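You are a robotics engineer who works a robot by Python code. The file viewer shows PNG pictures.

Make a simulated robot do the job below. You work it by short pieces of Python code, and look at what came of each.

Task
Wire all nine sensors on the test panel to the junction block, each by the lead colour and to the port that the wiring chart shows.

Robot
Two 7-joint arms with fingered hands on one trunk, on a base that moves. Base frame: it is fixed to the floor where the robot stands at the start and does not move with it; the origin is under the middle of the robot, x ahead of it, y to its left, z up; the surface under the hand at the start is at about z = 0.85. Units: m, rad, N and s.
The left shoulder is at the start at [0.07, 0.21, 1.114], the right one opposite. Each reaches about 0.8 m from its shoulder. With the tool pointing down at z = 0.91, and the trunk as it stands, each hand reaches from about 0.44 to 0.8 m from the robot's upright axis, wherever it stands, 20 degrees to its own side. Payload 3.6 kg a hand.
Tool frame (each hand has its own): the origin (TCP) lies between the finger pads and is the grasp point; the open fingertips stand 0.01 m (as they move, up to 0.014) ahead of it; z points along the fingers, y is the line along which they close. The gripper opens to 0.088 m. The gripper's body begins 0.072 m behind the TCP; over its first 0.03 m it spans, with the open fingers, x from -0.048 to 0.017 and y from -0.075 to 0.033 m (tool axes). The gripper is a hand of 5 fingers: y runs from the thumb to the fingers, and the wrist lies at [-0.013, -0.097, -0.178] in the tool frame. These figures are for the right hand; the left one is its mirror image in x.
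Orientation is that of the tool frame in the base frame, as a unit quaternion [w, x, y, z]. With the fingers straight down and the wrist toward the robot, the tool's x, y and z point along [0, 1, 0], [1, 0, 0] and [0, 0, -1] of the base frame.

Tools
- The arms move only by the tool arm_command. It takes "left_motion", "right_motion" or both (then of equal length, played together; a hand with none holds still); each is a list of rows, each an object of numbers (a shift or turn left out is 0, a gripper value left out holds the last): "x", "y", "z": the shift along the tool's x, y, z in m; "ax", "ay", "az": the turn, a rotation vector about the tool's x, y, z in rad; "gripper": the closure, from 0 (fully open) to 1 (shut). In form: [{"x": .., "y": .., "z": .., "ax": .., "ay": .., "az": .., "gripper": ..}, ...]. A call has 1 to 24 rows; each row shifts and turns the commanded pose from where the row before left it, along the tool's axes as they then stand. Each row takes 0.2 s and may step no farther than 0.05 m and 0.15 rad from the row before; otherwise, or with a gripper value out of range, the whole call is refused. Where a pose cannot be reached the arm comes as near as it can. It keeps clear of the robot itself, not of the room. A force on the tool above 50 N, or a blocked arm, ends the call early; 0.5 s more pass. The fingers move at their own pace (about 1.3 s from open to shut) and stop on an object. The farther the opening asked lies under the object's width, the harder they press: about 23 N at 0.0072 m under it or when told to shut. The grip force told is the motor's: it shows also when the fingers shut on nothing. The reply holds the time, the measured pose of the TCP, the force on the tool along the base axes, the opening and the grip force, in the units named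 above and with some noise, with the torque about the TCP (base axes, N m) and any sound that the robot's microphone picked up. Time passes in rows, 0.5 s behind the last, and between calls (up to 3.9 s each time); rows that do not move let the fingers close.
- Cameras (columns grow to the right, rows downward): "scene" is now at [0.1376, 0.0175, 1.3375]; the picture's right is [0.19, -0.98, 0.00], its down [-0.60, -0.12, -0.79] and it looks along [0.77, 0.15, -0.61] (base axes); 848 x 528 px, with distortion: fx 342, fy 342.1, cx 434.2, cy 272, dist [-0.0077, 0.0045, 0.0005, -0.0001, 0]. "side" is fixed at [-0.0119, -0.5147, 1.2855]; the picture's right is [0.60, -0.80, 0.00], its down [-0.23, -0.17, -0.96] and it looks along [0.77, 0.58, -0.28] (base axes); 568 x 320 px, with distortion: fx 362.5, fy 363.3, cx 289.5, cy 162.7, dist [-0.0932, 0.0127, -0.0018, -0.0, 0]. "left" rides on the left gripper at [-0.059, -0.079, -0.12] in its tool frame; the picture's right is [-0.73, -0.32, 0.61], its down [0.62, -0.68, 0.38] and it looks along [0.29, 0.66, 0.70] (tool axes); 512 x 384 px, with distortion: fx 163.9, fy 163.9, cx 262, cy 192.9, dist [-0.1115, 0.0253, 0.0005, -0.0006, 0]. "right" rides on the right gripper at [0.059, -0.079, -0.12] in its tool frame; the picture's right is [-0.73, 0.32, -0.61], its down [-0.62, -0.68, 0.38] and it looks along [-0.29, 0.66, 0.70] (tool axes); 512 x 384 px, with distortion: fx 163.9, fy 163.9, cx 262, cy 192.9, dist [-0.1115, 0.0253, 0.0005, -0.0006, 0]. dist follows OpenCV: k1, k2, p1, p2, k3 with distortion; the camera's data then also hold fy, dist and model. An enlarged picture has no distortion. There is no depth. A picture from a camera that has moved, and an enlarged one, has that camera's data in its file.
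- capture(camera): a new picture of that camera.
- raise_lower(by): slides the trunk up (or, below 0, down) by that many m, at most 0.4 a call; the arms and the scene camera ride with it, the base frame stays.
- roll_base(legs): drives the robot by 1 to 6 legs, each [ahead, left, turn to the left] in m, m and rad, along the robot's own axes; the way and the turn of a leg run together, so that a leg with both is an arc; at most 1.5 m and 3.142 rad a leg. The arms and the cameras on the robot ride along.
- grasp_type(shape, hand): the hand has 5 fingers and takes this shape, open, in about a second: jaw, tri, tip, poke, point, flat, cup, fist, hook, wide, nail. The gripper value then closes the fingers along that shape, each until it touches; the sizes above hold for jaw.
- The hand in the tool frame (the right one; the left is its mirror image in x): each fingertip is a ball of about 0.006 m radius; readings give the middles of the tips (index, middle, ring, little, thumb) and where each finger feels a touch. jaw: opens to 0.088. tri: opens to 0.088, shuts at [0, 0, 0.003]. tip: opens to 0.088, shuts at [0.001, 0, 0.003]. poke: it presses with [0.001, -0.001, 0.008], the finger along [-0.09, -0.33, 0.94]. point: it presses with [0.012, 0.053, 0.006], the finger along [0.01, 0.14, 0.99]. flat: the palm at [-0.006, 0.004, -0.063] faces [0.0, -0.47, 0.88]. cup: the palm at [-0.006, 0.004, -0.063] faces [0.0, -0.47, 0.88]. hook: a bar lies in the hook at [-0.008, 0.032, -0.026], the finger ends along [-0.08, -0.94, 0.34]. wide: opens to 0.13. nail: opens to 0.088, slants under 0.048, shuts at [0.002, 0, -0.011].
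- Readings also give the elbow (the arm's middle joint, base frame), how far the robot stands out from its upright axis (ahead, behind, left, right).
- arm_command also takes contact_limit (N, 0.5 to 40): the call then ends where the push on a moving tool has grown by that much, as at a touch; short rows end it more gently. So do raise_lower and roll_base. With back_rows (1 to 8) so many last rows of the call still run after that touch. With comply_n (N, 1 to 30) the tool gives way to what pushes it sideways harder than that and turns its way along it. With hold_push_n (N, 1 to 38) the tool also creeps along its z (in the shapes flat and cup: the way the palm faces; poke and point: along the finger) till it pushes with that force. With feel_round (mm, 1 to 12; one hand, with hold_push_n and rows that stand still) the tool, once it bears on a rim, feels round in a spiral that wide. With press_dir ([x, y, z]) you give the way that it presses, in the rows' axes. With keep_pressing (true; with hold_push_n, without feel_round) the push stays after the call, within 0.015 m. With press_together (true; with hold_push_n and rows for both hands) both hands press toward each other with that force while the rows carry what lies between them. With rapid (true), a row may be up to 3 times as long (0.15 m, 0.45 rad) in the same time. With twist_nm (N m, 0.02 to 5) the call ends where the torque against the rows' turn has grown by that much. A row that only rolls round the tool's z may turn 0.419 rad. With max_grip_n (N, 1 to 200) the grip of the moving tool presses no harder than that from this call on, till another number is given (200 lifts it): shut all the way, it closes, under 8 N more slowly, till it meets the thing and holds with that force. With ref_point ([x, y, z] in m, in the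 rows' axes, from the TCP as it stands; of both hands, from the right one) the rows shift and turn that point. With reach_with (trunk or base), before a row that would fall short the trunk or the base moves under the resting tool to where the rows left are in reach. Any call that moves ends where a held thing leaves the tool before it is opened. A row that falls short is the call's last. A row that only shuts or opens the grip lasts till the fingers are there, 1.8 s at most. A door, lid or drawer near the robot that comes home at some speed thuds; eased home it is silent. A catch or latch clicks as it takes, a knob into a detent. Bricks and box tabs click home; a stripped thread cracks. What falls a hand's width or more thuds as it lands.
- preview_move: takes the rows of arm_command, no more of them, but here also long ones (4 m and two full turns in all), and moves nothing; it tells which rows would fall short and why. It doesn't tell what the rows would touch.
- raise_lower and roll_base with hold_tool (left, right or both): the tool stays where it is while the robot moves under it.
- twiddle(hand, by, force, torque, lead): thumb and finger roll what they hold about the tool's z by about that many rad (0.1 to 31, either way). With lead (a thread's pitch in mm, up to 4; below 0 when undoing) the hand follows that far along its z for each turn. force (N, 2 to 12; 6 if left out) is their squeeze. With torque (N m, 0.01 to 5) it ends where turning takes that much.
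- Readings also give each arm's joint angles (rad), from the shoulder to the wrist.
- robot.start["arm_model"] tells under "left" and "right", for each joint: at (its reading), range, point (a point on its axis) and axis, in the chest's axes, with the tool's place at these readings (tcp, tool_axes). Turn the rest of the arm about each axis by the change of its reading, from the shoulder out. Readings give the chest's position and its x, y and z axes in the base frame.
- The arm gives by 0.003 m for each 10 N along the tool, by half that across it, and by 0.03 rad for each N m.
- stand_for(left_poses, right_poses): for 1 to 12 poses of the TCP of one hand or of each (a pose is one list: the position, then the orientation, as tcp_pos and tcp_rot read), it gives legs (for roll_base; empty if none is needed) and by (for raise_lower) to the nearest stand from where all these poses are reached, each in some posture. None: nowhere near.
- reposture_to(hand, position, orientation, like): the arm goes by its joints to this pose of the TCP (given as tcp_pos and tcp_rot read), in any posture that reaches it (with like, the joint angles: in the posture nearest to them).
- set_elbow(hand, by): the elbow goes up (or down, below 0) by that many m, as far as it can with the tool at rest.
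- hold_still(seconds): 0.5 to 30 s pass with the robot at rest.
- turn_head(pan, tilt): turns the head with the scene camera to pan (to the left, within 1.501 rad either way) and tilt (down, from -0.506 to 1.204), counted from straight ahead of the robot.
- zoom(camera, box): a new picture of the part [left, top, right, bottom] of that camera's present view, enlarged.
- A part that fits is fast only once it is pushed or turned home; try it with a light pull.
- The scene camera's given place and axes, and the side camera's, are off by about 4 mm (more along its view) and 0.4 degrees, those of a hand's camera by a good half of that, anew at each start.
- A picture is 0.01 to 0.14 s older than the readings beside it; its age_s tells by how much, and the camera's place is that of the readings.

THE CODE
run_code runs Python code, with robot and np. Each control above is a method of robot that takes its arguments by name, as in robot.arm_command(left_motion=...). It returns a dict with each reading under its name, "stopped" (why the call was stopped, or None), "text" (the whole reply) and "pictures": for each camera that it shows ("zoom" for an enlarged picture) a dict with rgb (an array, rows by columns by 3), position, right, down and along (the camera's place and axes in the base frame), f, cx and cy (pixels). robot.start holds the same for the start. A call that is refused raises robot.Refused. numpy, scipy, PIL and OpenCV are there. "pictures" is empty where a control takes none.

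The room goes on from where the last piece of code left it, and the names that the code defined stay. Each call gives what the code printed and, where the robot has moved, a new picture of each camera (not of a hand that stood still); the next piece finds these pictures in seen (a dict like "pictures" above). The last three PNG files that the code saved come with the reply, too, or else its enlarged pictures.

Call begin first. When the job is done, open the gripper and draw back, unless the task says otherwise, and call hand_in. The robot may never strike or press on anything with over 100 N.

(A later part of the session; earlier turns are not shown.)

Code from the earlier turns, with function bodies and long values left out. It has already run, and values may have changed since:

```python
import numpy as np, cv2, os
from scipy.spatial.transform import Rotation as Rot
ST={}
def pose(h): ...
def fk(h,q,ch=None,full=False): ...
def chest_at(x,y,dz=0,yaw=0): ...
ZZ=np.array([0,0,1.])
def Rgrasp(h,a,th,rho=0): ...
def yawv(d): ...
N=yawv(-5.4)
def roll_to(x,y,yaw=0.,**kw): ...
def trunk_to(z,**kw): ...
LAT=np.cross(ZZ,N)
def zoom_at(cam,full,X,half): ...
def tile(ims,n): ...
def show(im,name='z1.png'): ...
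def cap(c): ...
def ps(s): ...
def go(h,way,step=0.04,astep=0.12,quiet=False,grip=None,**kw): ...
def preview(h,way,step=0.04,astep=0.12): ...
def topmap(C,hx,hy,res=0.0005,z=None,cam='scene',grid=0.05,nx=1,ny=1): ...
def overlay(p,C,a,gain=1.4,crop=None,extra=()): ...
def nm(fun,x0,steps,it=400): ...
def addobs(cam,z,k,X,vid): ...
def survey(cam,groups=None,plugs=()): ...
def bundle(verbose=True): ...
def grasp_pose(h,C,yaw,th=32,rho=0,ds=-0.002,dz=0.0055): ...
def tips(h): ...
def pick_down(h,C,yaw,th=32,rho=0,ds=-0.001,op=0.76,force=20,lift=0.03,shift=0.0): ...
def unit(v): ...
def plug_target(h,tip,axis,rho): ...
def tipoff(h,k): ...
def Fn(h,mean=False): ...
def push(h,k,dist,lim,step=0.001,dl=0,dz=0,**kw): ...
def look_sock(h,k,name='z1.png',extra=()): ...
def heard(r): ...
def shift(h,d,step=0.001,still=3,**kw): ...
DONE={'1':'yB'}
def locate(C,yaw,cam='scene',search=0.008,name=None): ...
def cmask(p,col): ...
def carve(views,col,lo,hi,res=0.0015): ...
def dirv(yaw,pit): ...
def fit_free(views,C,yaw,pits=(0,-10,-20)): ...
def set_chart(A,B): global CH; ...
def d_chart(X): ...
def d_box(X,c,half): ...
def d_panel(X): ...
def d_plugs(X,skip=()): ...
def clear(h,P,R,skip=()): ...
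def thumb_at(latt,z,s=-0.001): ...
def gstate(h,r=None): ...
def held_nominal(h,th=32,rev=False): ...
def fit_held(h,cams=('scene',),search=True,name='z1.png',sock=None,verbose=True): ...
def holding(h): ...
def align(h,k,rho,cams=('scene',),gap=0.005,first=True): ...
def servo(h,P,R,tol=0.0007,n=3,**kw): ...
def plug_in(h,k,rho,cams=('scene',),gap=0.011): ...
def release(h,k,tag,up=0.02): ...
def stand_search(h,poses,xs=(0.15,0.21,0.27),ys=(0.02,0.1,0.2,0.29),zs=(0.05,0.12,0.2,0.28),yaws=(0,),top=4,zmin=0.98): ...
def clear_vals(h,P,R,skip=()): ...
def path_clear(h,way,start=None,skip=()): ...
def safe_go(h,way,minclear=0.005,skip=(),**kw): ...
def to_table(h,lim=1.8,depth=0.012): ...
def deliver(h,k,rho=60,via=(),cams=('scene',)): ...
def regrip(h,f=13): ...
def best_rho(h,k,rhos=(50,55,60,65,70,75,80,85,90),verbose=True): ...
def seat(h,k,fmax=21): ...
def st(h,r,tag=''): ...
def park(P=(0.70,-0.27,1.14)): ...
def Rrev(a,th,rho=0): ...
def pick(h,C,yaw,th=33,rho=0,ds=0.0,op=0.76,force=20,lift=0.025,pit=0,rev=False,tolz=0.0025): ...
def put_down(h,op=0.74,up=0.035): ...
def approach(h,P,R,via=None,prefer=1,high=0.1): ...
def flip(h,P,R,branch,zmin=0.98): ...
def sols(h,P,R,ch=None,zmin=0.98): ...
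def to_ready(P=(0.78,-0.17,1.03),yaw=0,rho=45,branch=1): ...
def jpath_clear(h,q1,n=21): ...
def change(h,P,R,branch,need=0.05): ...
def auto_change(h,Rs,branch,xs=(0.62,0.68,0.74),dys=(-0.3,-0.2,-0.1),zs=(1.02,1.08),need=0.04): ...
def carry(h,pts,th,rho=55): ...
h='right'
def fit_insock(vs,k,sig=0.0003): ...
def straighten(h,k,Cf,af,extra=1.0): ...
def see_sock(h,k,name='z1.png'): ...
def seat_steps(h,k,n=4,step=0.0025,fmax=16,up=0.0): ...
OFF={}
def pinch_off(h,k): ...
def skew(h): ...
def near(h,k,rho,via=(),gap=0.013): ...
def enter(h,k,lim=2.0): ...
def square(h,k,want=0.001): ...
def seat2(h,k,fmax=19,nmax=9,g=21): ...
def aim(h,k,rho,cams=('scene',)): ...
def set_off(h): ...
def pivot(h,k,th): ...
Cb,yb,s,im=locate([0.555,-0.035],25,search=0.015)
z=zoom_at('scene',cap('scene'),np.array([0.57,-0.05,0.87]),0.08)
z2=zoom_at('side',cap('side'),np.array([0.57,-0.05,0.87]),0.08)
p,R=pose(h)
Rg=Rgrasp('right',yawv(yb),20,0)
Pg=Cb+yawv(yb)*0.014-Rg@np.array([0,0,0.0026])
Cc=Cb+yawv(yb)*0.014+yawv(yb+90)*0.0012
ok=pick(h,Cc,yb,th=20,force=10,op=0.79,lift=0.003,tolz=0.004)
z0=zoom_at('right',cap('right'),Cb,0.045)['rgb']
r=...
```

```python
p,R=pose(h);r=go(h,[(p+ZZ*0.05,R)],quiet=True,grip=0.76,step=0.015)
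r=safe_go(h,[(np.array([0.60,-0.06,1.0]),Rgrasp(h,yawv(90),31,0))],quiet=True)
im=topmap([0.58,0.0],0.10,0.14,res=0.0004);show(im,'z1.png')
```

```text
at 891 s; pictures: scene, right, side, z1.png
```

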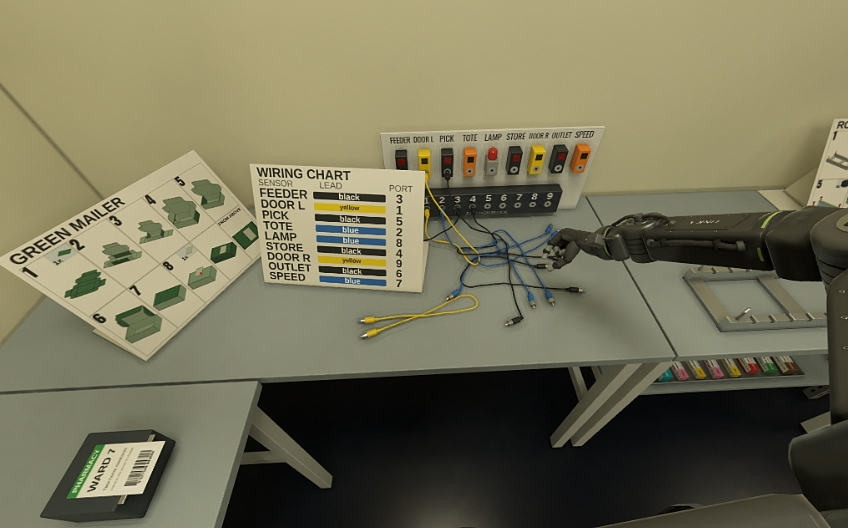

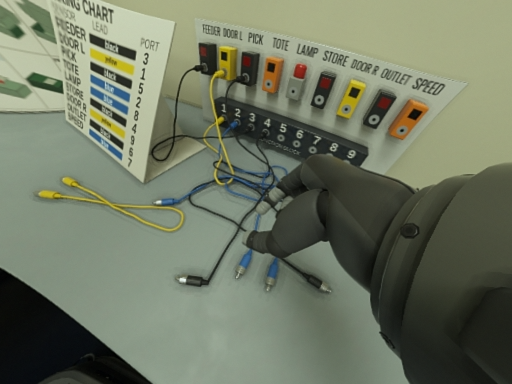

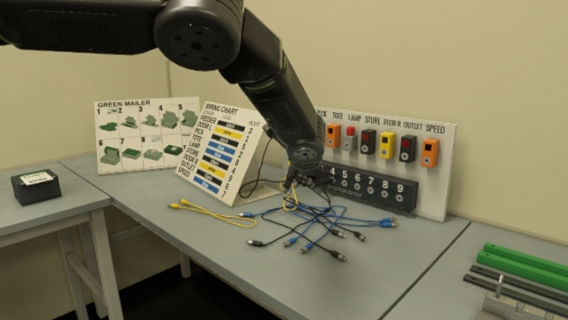

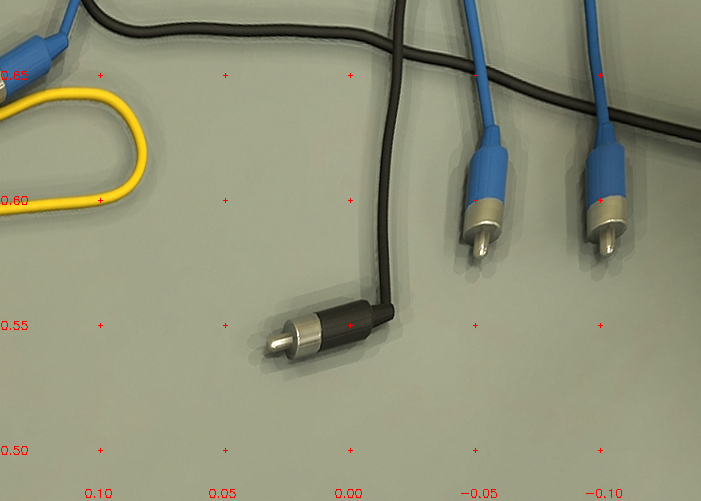

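```python
Cb,yb,s,im=locate([0.549,0.003],106,name='z1.png')
Cg=Cb-yawv(yb)*0.001;Rg=Rgrasp('right',yawv(yb+3),32,0);Pg=Cg-Rg@np.array([0,0,0.0026])
r=safe_go(h,[(Pg+ZZ*0.08,Rg),(Pg+ZZ*0.032,Rg)],grip=0.76,quiet=True)
ok=r and r['ok'] and pick(h,Cg,yb+3,th=32,force=14,lift=0.04);print(ok,ST['right_joint angles'])
if ok: o=fit_held(h,('scene',))
```

```text
plug scene [0.549  0.0042] yaw 104.8 score 41
down: tips z [0.8567 0.8573] mid-plug mm (along,lat,z) [ 0.2  0.4 -0. ] F [0.8, 0.1, 1.1] touch None
w 0.0101 g 6.2 F [1.1, -0.8, 0.2] tips [[0.001, 0.0102, 0.0037], [-0.0067, -0.002, -0.049], [0.0003, -0.0114, 0.0016]] touch [[0.0015, 0.0057, 0.0031], None, [-0.0005, -0.0064, 0.002]]
True [1.211, 0.824, -2.087, 1.063, 0.049, 0.494, 2.014]
held c [-0.0004 -0.0009  0.0042] tilt 33.0 side -0.5 scores [35.1, 31.0] w 0.0108 g 6.2 F [-0.1  0.  -0.7]
at 902 s; pictures: scene, right, side, z1.png
```

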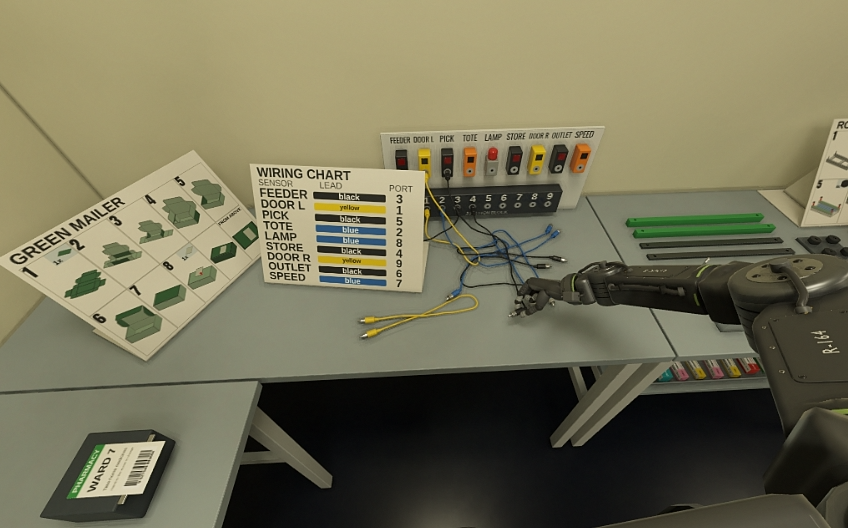

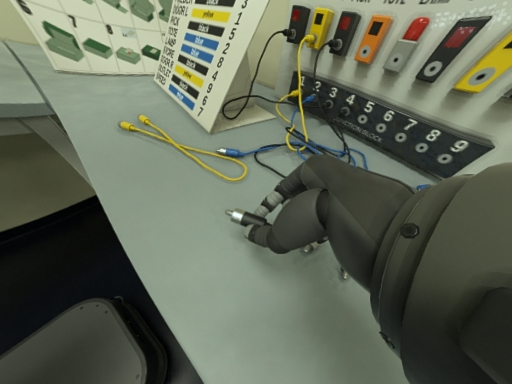

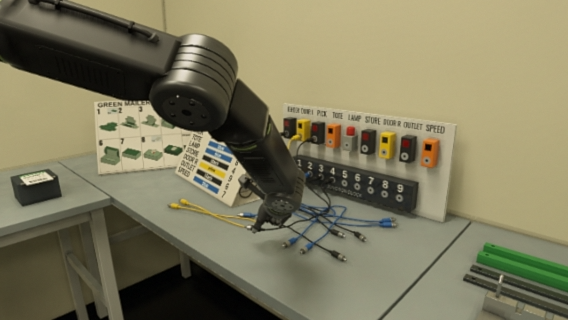

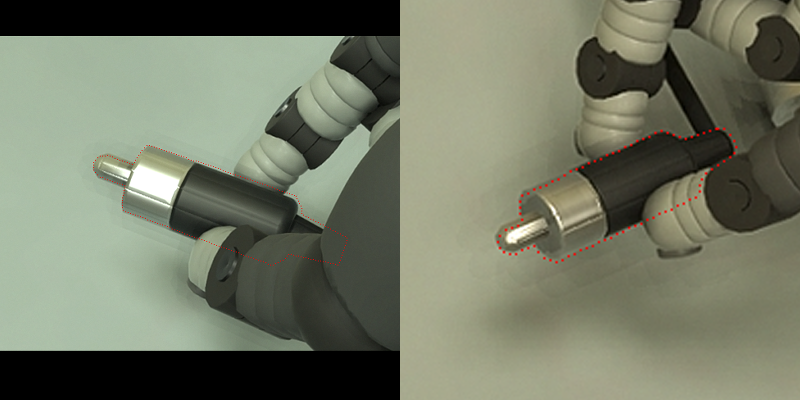

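```python
ok=carry(h,[((0.58,-0.01,0.98),85,5)],32,15) and carry(h,[((0.62,-0.03,1.04),55,10)],32,45) and carry(h,[((0.68,-0.05,1.05),15,10)],32,62)
print(ok,ST['right_joint angles'])
if ok:
    r=roll_to(0.12,0.27,0.0);st(h,r)
    o=fit_held(h,('scene',))
```

```text
[ 0.581 -0.01   0.98 ] F [0.4, -0.6, -0.7] w 0.0107 g 6.3  []
PREVIEW: right hand would fall short: row 3, 4, 5, 6 (row 3: joint 3, 7 at its end (1 is at the shoulder); short by 0.011 m and 0.105 rad; another posture of the arm reaches the last pose; with reach_with the robot looks for a place from which the rows are in reach)
False [1.648, 0.78, -2.534, 1.23, 0.077, 0.387, 2.688]
at 904 s; pictures: scene, right, side
```

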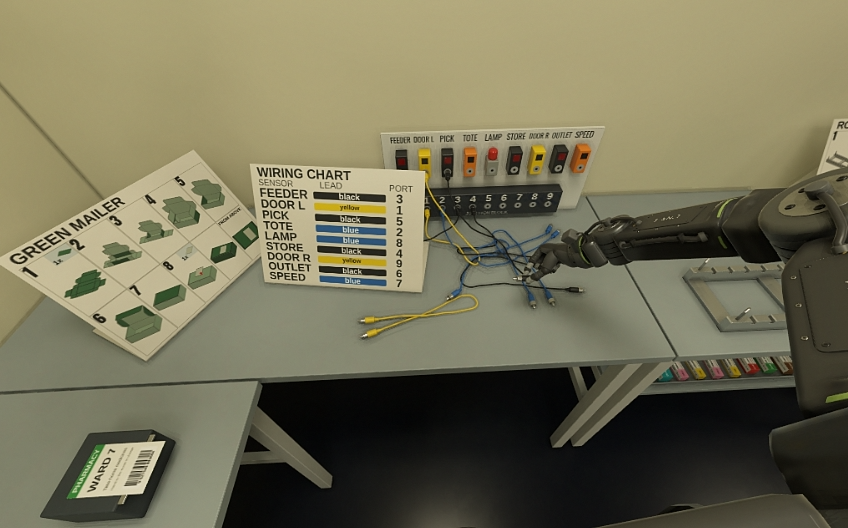

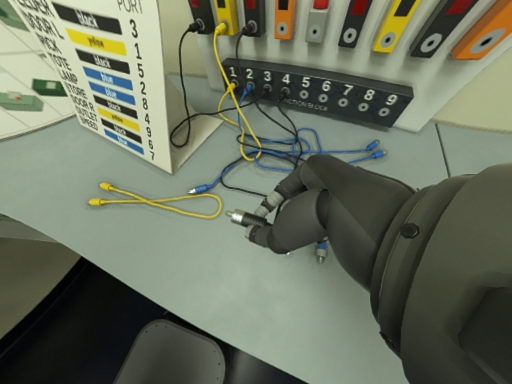

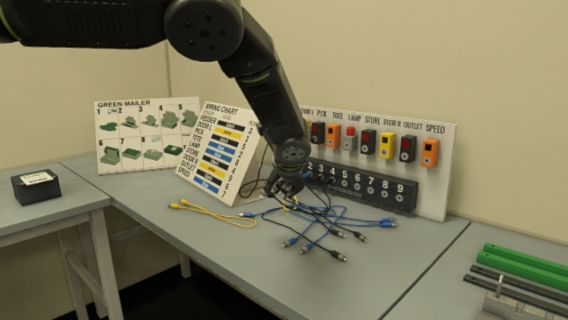

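```python
p,R=pose(h)
def jdev(h,q1,n=11):
    q0=np.array(ST[h+'_joint angles']);p0,R0=fk(h,q0)[:2];p1,R1=fk(h,q1)[:2];out=[]
    for t in np.linspace(0,1,n):
        P,Rr=fk(h,q0+(q1-q0)*t)[:2];out.append((np.linalg.norm(P-(p0+(p1-p0)*t)),min(np.linalg.norm(Rot.from_matrix(R0.T@Rr).as_rotvec()),np.linalg.norm(Rot.from_matrix(R1.T@Rr).as_rotvec()))))
    return np.round(np.max(out,0),3)
for P,yw,pit,rho in (((0.58,-0.01,0.98),85,5,15),((0.60,-0.02,1.03),70,5,15),((0.62,-0.03,1.04),55,10,30),((0.62,-0.03,1.04),55,10,45),((0.66,-0.05,1.05),15,10,62)):
    Rr=Rgrasp(h,dirv(yw,pit),32,rho);s=sols(h,np.array(P),Rr)
    print(P,ps(s),[None if a is None else (jdev(h,a[0]),np.round(jpath_clear(h,a[0]).min(),3)) for a in s])
```

```text
(0.58, -0.01, 0.98) [ 1.1  1.  -1.6  1.2  2.  -0.6  0.3] m0.82 psi100 | [ 0.8  0.9 -0.9  1.2 -1.5  0.8 -2.8] m0.22 psi75 [(array([0.072, 0.398]), np.float64(0.108)), (array([0.088, 3.045]), np.float64(0.097))]
(0.6, -0.02, 1.03) [ 1.3  1.  -1.7  1.4  1.7 -0.5  0.9] m0.88 psi100 | [ 1.2  1.  -1.5  1.4 -1.6  0.6 -2.2] m0.76 psi95 [(array([0.058, 0.274]), np.float64(0.118)), (array([0.037, 3.029]), np.float64(0.1))]
(0.62, -0.03, 1.04) [ 1.4  1.  -1.8  1.2  2.  -0.6  0.9] m0.76 psi105 | [ 1.4  1.  -1.8  1.2 -1.1  0.6 -2.2] m0.76 psi105 [(array([0.078, 0.478]), np.float64(0.118)), (array([0.038, 2.847]), np.float64(0.111))]
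(0.62, -0.03, 1.04) [ 1.4  0.8 -1.8  0.9  2.3 -1.   0.7] m0.46 psi105 | [ 1.5  0.8 -2.   0.9 -0.6  0.9 -2.5] m0.51 psi115 [(array([0.124, 0.69 ]), np.float64(0.118)), (array([0.056, 2.758]), np.float64(0.118))]
(0.66, -0.05, 1.05) [ 1.3  0.9 -1.6  1.   2.2 -0.8  1.4] m0.64 psi100 | [ 1.3  0.9 -1.8  1.  -0.8  0.7 -1.7] m0.69 psi105 [(array([0.094, 0.829]), np.float64(0.118)), (array([0.036, 2.423]), np.float64(0.117))]
at 904 s; pictures: none, as the robot has not moved
```

```python
ok=change(h,np.array([0.60,-0.02,1.03]),Rgrasp(h,dirv(70,5),32,15),0);print(holding(h))
ok=ok and holding(h) and carry(h,[((0.62,-0.03,1.04),45,10)],32,35) and carry(h,[((0.65,-0.05,1.05),12,10)],32,62)
print(ok,ST['right_joint angles'])
if ok:
    r=roll_to(0.12,0.27,0.0);st(h,r)
    o=fit_held(h,('scene',))
```

```text
change [ 1.3  1.  -1.7  1.4  1.7 -0.5  0.9] m0.88 psi100 clear [0.227 0.246 0.249 0.118 0.38 ]
Traceback (most recent call last):
  File "code161", line 1, in <module>
    ok=change(h,np.array([0.60,-0.02,1.03]),Rgrasp(h,dirv(70,5),32,15),0);print(holding(h))
  File "code98", line 12, in change
    repost(h,np.array(P),R,s[0],quiet=True);print('  q',ST[h+'_joint angles']);return True
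    ~~~~~~^^^^^^^^^^^^^^^^^^^^^^^^^^^^^^^^^
  File "code15", line 4, in repost
    r=upd(robot.reposture_to(hand=h,position=[float(v) for v in P],orientation=R2q(R),like=[float(v) for v in q]))
          ~~~~~~~~~~~~~~~~~~^^^^^^^^^^^^^^^^^^^^^^^^^^^^^^^^^^^^^^^^^^^^^^^^^^^^^^^^^^^^^^^^^^^^^^^^^^^^^^^^^^^^^
Refused: it found no way there; nothing moved
at 904 s; pictures: scene, side
```

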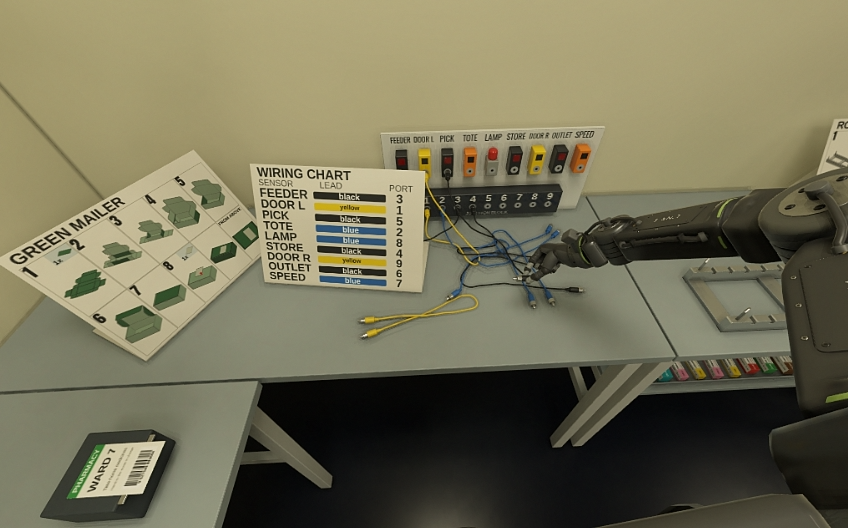

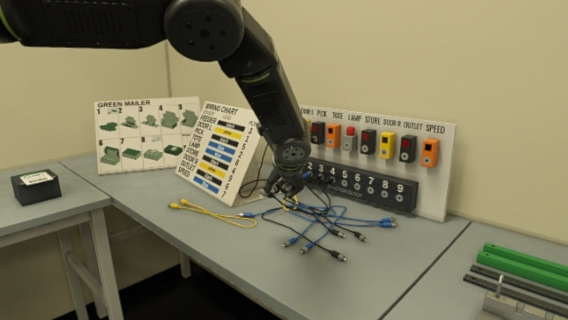

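```python
W=lambda P,yw,pit,rho,th=32:(np.array(P),Rgrasp(h,dirv(yw,pit),th,rho))
for way in ([W((0.58,-0.01,0.98),80,0,0),W((0.60,-0.01,1.0),45,5,0),W((0.63,-0.02,1.03),35,10,30),W((0.65,-0.05,1.05),12,10,62)],
            [W((0.58,-0.01,0.98),85,0,-10),W((0.60,-0.01,1.0),50,5,-10),W((0.63,-0.02,1.03),35,10,30),W((0.65,-0.05,1.05),12,10,62)]):
    print(preview(h,way)[:330],'\n')
```

```text
every row is in reach
right fingertips at the last pose, as now bent (base frame): [[0.654, -0.052, 1.041], [0.622, -0.089, 1.064], [0.607, -0.089, 1.062], [0.596, -0.089, 1.06], [0.648, -0.044, 1.059]] 

every row is in reach
right fingertips at the last pose, as now bent (base frame): [[0.654, -0.052, 1.041], [0.622, -0.089, 1.063], [0.607, -0.089, 1.061], [0.597, -0.089, 1.06], [0.648, -0.044, 1.059]]
at 904 s; pictures: scene, side
```

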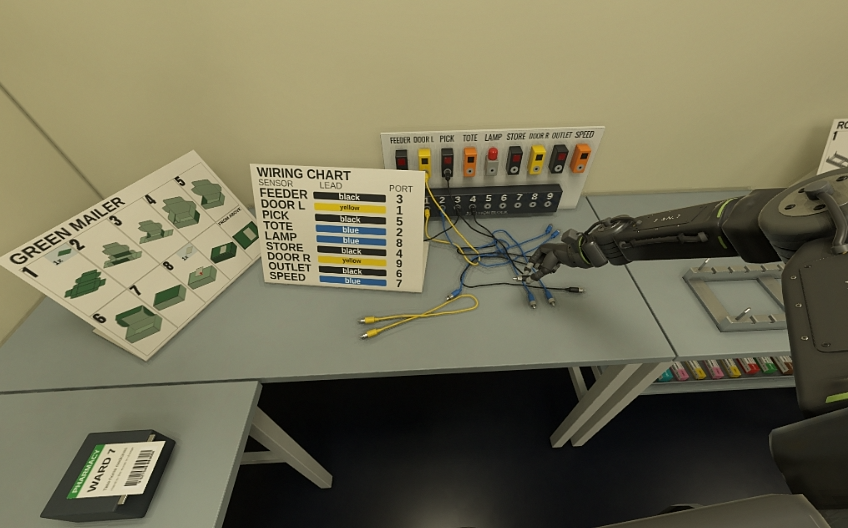

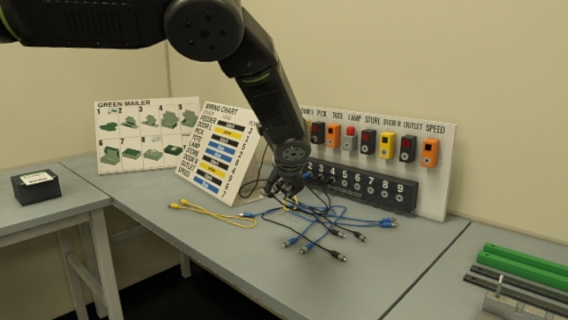

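```python
def travel(h,way,**kw):
    for w in way:
        r=safe_go(h,[w],step=0.02,astep=0.12,quiet=True,**kw)
        if r: st(h,r)
        if not(r and r['ok'] and holding(h)) or np.linalg.norm(ST[h+'_force'])>4: return False
    return True
ok=travel(h,[W((0.58,-0.01,0.98),80,0,0),W((0.60,-0.01,1.0),45,5,0),W((0.63,-0.02,1.03),35,10,30),W((0.65,-0.05,1.05),12,10,62)])
print(ok,ST['right_joint angles'])
if ok:
    r=roll_to(0.12,0.27,0.0);st(h,r)
    o=fit_held(h,('scene',))
```

```text
[ 0.581 -0.011  0.979] F [0.9, 0.2, -1.0] w 0.0107 g 6.7  []
 [ 0.599 -0.009  1.001] F [0.2, 0.1, 0.0] w 0.0109 g 6.7  []
 [ 0.63 -0.02  1.03] F [0.7, 0.6, -0.1] w 0.0103 g 6.6  []
 [ 0.651 -0.05   1.05 ] F [-0.2, -0.8, 0.0] w 0.0093 g 6.6  []
True [1.339, 0.949, -1.749, 1.11, 2.213, -0.644, 1.548]
base [ 0.1246  0.273  -0.    ] chest [0.121, 0.2722, 1.344] None
 [ 0.767 -0.048  1.05 ] F [-0.5, 0.5, -0.6] w 0.0114 g 6.3  []
held c [-0.0012 -0.0008  0.0036] tilt 34.8 side -1.6 scores [35.8, 40.7] w 0.0114 g 6.6 F [-0.4  0.3 -0.5]
at 913 s; pictures: scene, right, left, side, z1.png
```

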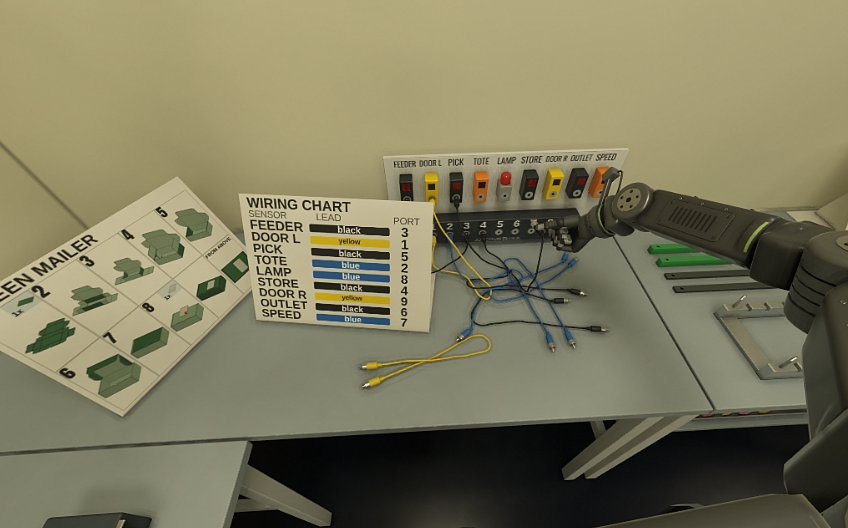

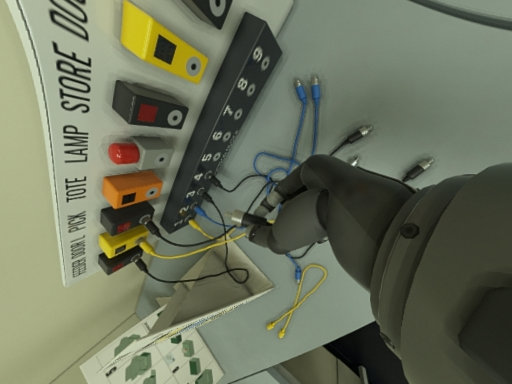

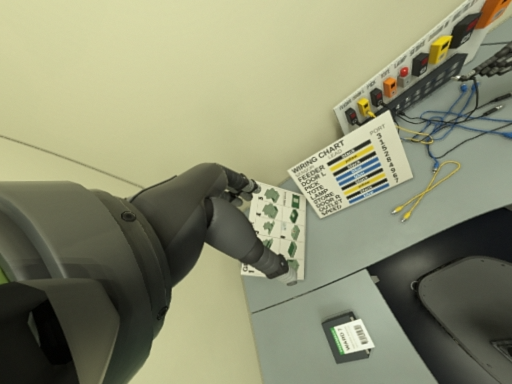

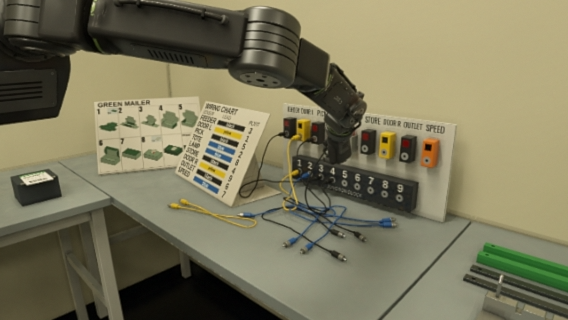

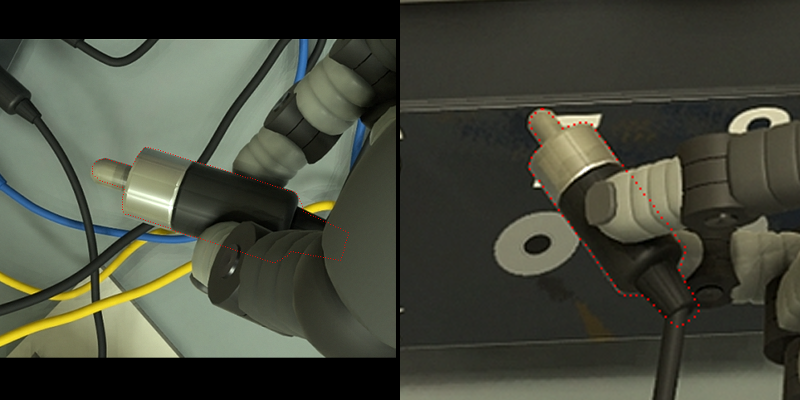

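```python
r=roll_to(0.24,0.27,0.0,hold_tool='right');r=trunk_to(1.30,hold_tool='right');st(h,r)
ok=travel(h,[W((0.83,-0.04,1.0),5,8,60),W((0.868,-0.02,0.94),-3,3,60)])
ok=ok and near(h,'5',60) and aim(h,'5',60);print(ok,ST['right_joint angles'])
```

```text
base [0.2331 0.2692 0.004 ] chest [0.2366, 0.2701, 1.3422] None
chest [0.236, 0.2697, 1.3038] None
 [ 0.766 -0.046  1.049] F [0.2, 0.4, -0.3] w 0.0096 g 5.5  []
 [ 0.83  -0.04   1.001] F [0.3, -0.3, -0.9] w 0.0086 g 6.1  []
 [ 0.869 -0.02   0.94 ] F [-0.2, -0.8, -0.3] w 0.0089 g 6.3  []
held c [0.0005 0.0012 0.005 ] tilt 35.2 side -0.1 scores [41.3, 26.4] w 0.0067 g 6.8 F [ 0.2 -0.1  0.2]
   tip-socket mm: along -9.9 lat -1.4 z -1.7; axis lat -0.5 up -1.5 deg; socket seen right(-1.8,1.9) scene(-0.0,-0.1)
   chart 0.220(4) panel 0.026(8) plugs 0.051(10) table 0.028(9)
held c [0.0008 0.0008 0.005 ] tilt 34.2 side 1.5 scores [36.5, 21.8] w 0.0067 g 6.2 F [ 0.2 -0.  -0.4]
   tip-socket mm: along -5.2 lat -0.9 z -0.6; axis lat -1.4 up -1.1 deg; socket seen right(-1.0,0.4) scene(-0.0,-0.2)
  pinch at s=-0.7 off [ 1.  -0.9 -1.5] skew -0.4
True [1.288, 0.77, -1.936, 1.108, 1.723, -0.428, 2.429]
at 923 s; pictures: scene, right, left, side, z1.png
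```

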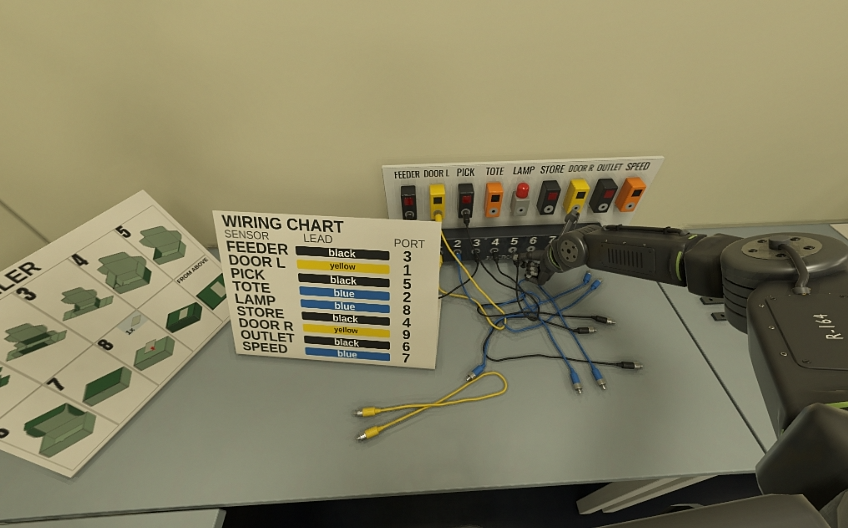

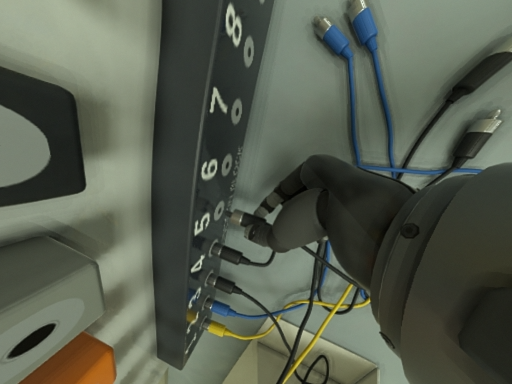

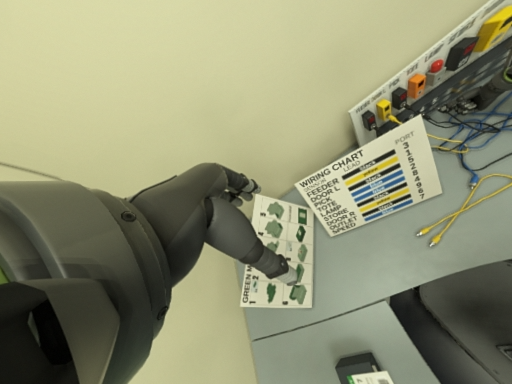

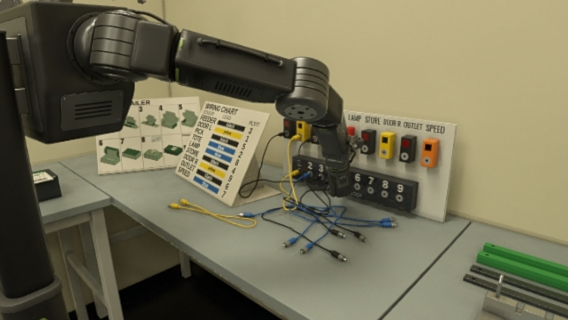

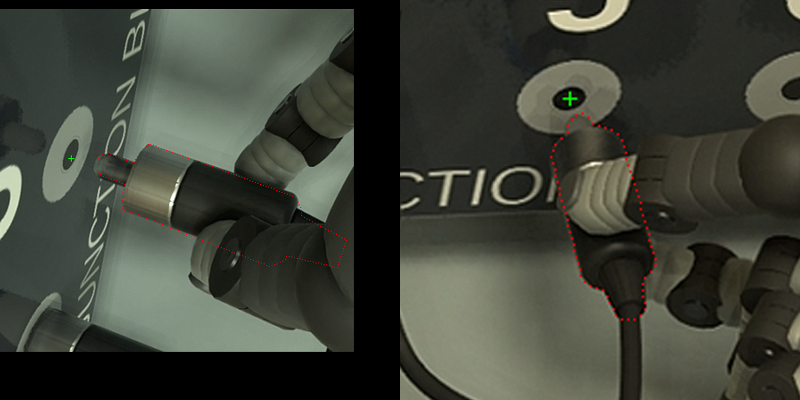

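```python
def finish(h,k,tag,th=None):
    if not enter(h,k):
        print('not entered');see_sock(h,k);return False
    if skew(h)<-0.0018: square(h,k,want=0.0)
    if th: pivot(h,k,th)
    Cf,af,x=see_sock(h,k)
    if x[0]<0.0012 or abs(x[1])>8 or abs(x[2])>8: print('check by eye');return False
    o0=OFF[h].copy();set_off(h);OFF[h]=(OFF[h]+o0)/2
    ok=seat2(h,k);print('snap',ok)
    if ok: show(release(h,k,tag),'z2.png')
    else: see_sock(h,k)
    return ok
finish(h,'5','KB')
```

```text
enter [-1.4  0.3 -0.4] [ 0.4 -0.3  0.1] []
  enter [-0.3  0.4 -0.3] [ 0.3  0.1 -0.4] []
  enter [ 3.1 -0.5 -1. ] [-0.9 -0.5 -0.8] []
  enter [ 3.4 -0.9  0.8] [-2.7 -0.7 -1.2] []
in socket: depth 2.3 mm, yaw off 1.6, pitch -6.3, off 0.4 0.1 score 55
  tips on plug [array([ 1.2, -5.4, -8.4]), array([-1.8,  4.6, 10.5])]
  grip [-28.6   1.2   0.8] [-3.7 -0.5 -0.4] skew 2.0 g 21.0
  seat [-26.6   0.1  -0.2] [-5.1 -0.4  0.6] skew 2.1 w 0.0091 g 21.8 []  
  seat [-25.7  -0.3  -1.7] [-6.7 -0.6 -0.6] skew 2.8 w 0.0090 g 21.1 []  
  seat [-25.2  -0.7  -0.4] [-8.9 -0.9 -0.6] skew 2.8 w 0.0090 g 21.0 []  
  seat [-23.5  -0.6   0.4] [-10.8  -1.8  -0.2] skew 2.1 w 0.0086 g 21.0 []  
  seat [-21.1  -0.6  -0.3] [-9.1 -1.1  0.1] skew 1.1 w 0.0086 g 21.0 ['heard: snap']  
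snap True
pull test [(np.float64(9.5), -4.4, []), (np.float64(9.3), -2.4, []), (np.float64(9.7), -0.1, []), (np.float64(8.9), 2.4, [])]
at 946 s; pictures: scene, right, side, z1.png, z2.png
```

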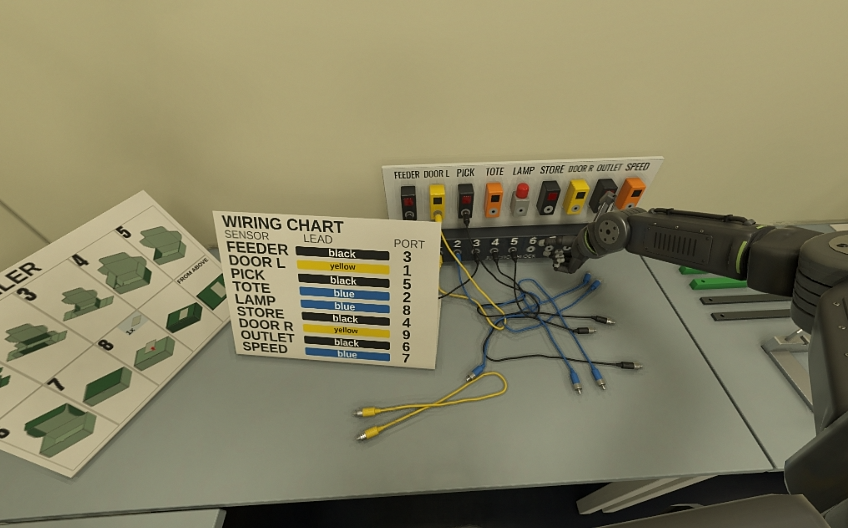

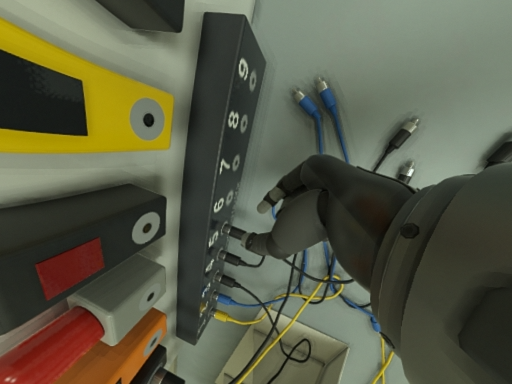

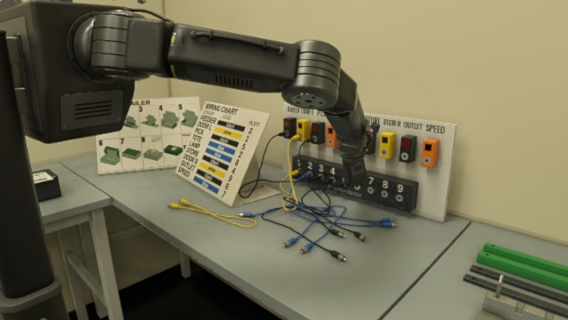

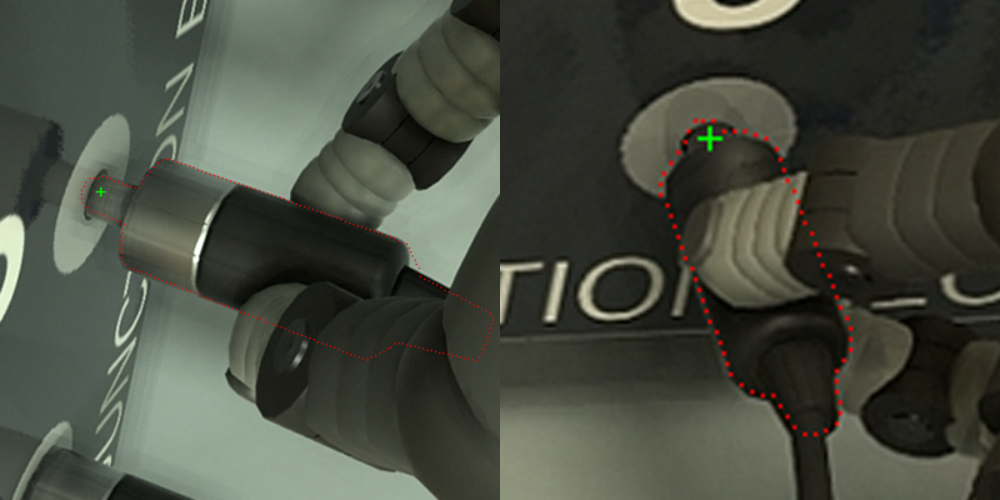

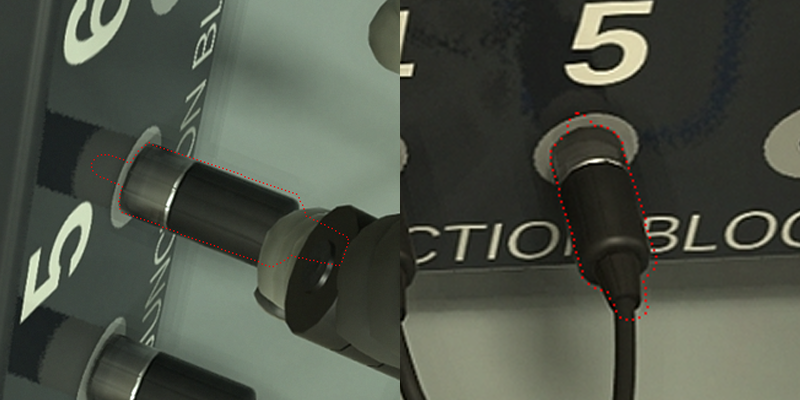

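```python
p,R=pose(h);r=safe_go(h,[(np.array([0.80,-0.16,1.04]),R),(np.array([0.70,-0.20,1.14]),R)],quiet=True)
im=topmap([0.74,0.0],0.19,0.25,res=0.0005,nx=2,ny=2);show(im,'z1.png');print(DONE)
```

```text
{'1': 'yB', '2': 'B12', '3': 'KA', 'FEEDER': 'KA', 'DOORL': 'yB', '4': 'K12', 'PICK': 'KB', '5': 'KB'}
at 948 s; pictures: scene, right, side, z1.png
```

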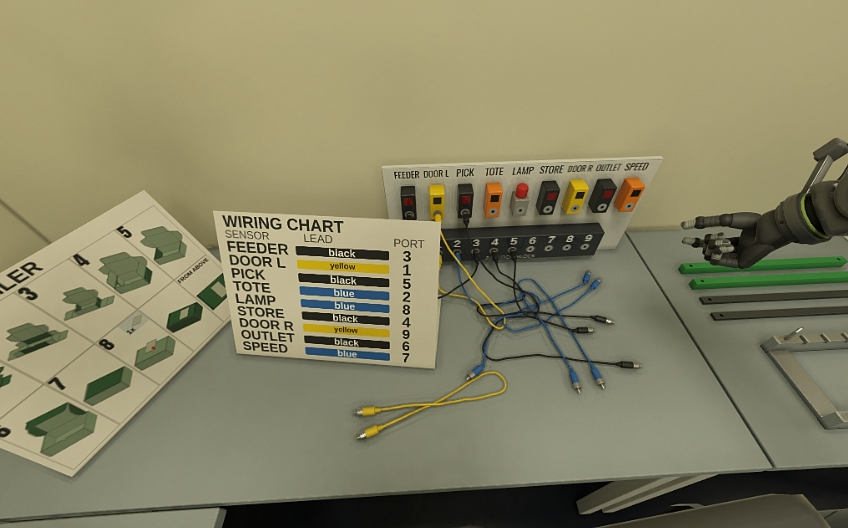

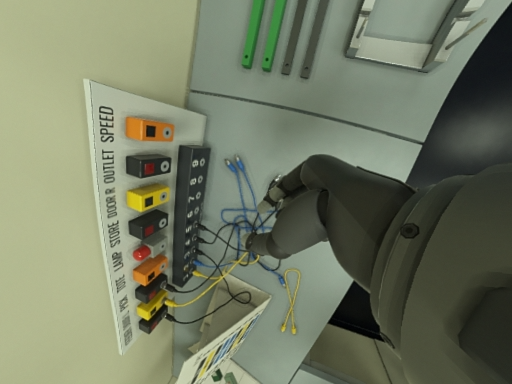

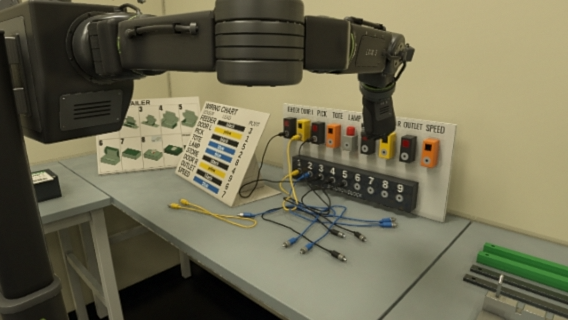

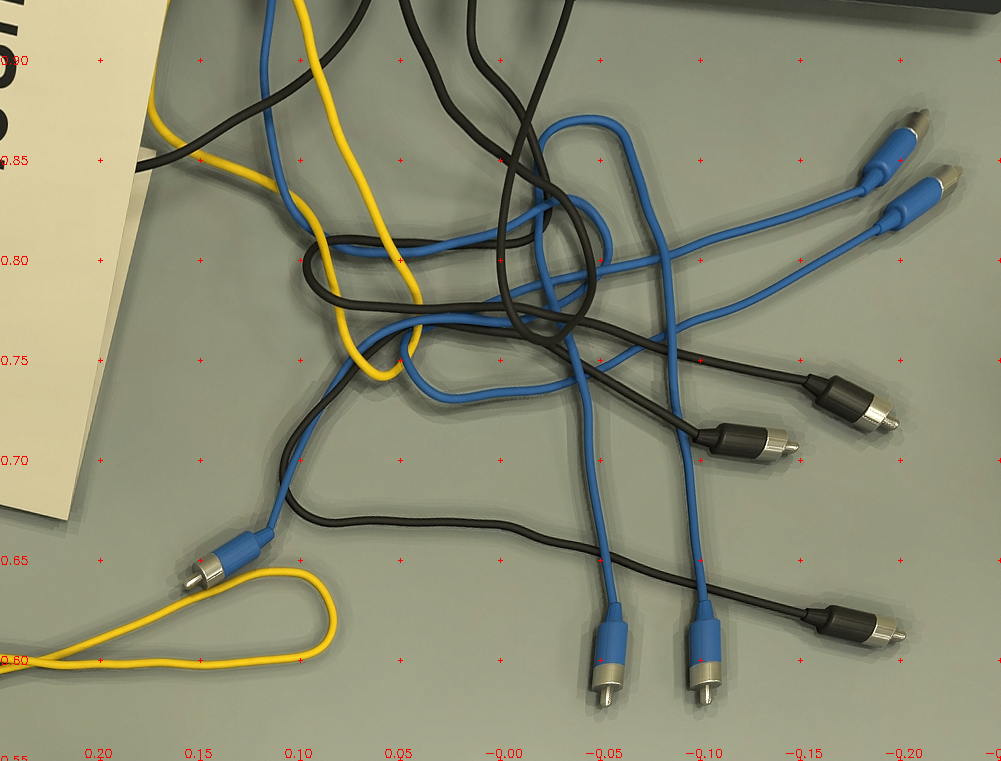

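```python
C5,y5,s,im=locate([0.71,-0.119],-97,name='z1.png')
for bx,by,dz in ((0.24,0.27,0.19),(0.15,0.27,0.19),(0.24,0.27,0.28),(0.1,0.27,0.25),(0.15,0.15,0.25),(0.1,0.1,0.25)):
    print(bx,by,dz)
    for th in (-12,0,12):
        Rg=Rgrasp('right',yawv(y5),th,0);Pg=C5-Rg@np.array([0,0,0.0026])
        print('   ',th,ps(sols(h,Pg,Rg,chest_at(bx,by,dz,0))))
    Rg=Rrev(yawv(y5),12,0);print('    rev',ps(sols(h,Pg,Rg,chest_at(bx,by,dz,0))))
print(ST['right_joint angles'],[j['range'] for j in robot.start['arm_model']['right']['joints']] if 'joints' in robot.start['arm_model']['right'] else robot.start['arm_model']['right'].keys())
```

```text
plug scene [ 0.7087 -0.1166] yaw -95.6 score 41
0.24 0.27 0.19
    -12 none | none
    0 none | none
    12 none | none
    rev [ 1.1  1.2 -1.9  1.7  0.3 -0.8  1.4] m0.62 psi115 | [ 0.4  1.1 -0.9  1.7 -2.8  0.9 -2.1] m0.02 psi90
0.15 0.27 0.19
    -12 none | none
    0 none | none
    12 none | none
    rev [ 1.1  0.9 -1.8  1.4  0.5 -0.7  1.2] m0.73 psi110 | [ 1.2  0.9 -2.   1.4 -2.6  0.6 -1.9] m0.25 psi115
0.24 0.27 0.28
    -12 none | none
    0 none | none
    12 none | none
    rev [ 0.8  1.  -1.8  1.4  0.1 -0.7  1.5] m0.75 psi115 | none
0.1 0.27 0.25
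    -12 none | none
    0 none | none
    12 none | none
    rev [ 0.6  0.5 -0.7  0.8  0.4 -0.7  0.4] m0.57 psi55 | [ 1.1  0.6 -2.1  0.8 -2.4  0.4 -2. ] m0.48 psi125
0.15 0.15 0.25
    -12 none | none
    0 none | none
    12 none | none
    rev [ 1.1  0.6 -2.   1.3  0.4 -0.8  1.5] m0.60 psi110 | [ 1.3  0.5 -2.4  1.3 -2.7  0.7 -1.4] m0.19 psi130
0.1 0.1 0.25
    -12 none | none
    0 none | none
    12 none | none
    rev [ 1.1  0.4 -1.9  1.   0.5 -0.8  1.4] m0.65 psi105 | [ 1.2  0.4 -2.2  1.  -2.5  0.7 -1.6] m0.37 psi119
[1.621, 1.716, -1.637, 1.784, 1.773, -1.044, 2.15] dict_keys(['at', 'range', 'point', 'axis', 'slides', 'tcp', 'tool_axes'])
at 948 s; pictures: z1.png
```

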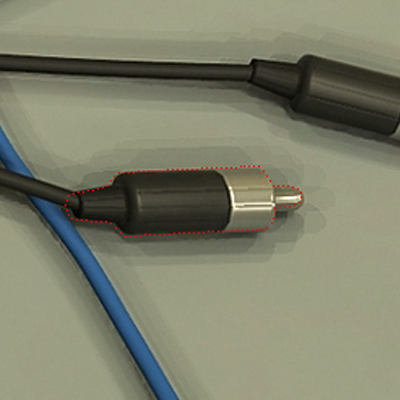

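```python
WR=lambda P,yw,th=15,rho=0:(np.array(P),Rrev(yawv(yw),th,rho))
for w in (WR((0.709,-0.117,0.86),-96),WR((0.77,-0.13,0.885),-50),WR((0.83,-0.13,0.885),0),WR((0.862,-0.122,0.86),20),WR((0.862,-0.122,0.86),30)):
    print(w[0],clear(h,*w),'|',ps(sols(h,*w)))
Rg=Rrev(yawv(y5),15,0);Pg=C5-Rg@np.array([0,0,0.0026])
way=[W((0.70,-0.18,1.08),45,0,20,10),(Pg+ZZ*0.1,Rg),(Pg+ZZ*0.032,Rg)]
print(preview(h,way)[:200])
r=safe_go(h,way,grip=0.76)
if r: print(preview(h,[WR((0.709,-0.117,0.86),-96),WR((0.77,-0.13,0.885),-50),WR((0.83,-0.13,0.885),0),WR((0.862,-0.122,0.86),25)])[:300])
```

```text
[ 0.709 -0.117  0.86 ] chart 0.218(0) panel 0.165(8) plugs 0.152(8) table 0.027(8) | [ 1.2  1.1 -2.   1.7  0.3 -0.8  1.4] m0.57 psi115 | [ 0.9  1.2 -1.6  1.7 -2.9  0.9 -1.9] m0.01 psi105
[ 0.77  -0.13   0.885] chart 0.294(6) panel 0.101(10) plugs 0.111(8) table 0.052(8) | [ 1.   1.2 -1.5  1.4  1.5 -0.3 -0.6] m1.04 psi105 | [ 0.4  1.  -0.7  1.4 -1.8  0.6  2.4] m0.57 psi80
[ 0.83  -0.13   0.885] chart 0.301(8) panel 0.051(10) plugs 0.081(9) table 0.052(8) | none | none
[ 0.862 -0.122  0.86 ] chart 0.310(9) panel 0.005(3) plugs 0.060(10) table 0.027(8) | none | none
[ 0.862 -0.122  0.86 ] chart 0.310(9) panel -0.013(3) plugs 0.058(10) table 0.027(8) | none | none
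every row is in reach
right fingertips at the last pose, as now bent (base frame): [[0.728, -0.117, 0.889], [0.707, -0.111, 0.934], [0.703, -0.122, 0.944], [0.701, -0.129, 0.951], [0.691, -0.113, 0.89
t=952.9 stopped=None
 right pos [ 0.7091 -0.1142  0.8927] F [0.4, 0.4, 0.0] T [-0.03, -0.01, -0.01] w 0.0194 g 0.0 q [ 1.28  1.19 -2.    1.84  0.33 -0.89  1.38] elb [ 0.43 -0.21  1.25]
 EX: right joints allow a turn about the tool's z of: [0.698, -0.698]
  err 0.0021 m 0.003 rad
right hand would fall short: row 16, 17, 18, 19, 20 (row 16: the arm is stretched; short by 0.009 m and 0.105 rad; no clear posture reaches the last pose from here; it does with the base 0.071 m ahead and -0.071 to the left and the trunk moved by -0.15; with reach_with the robot looks for a place fr
at 953 s; pictures: scene, right, side
```

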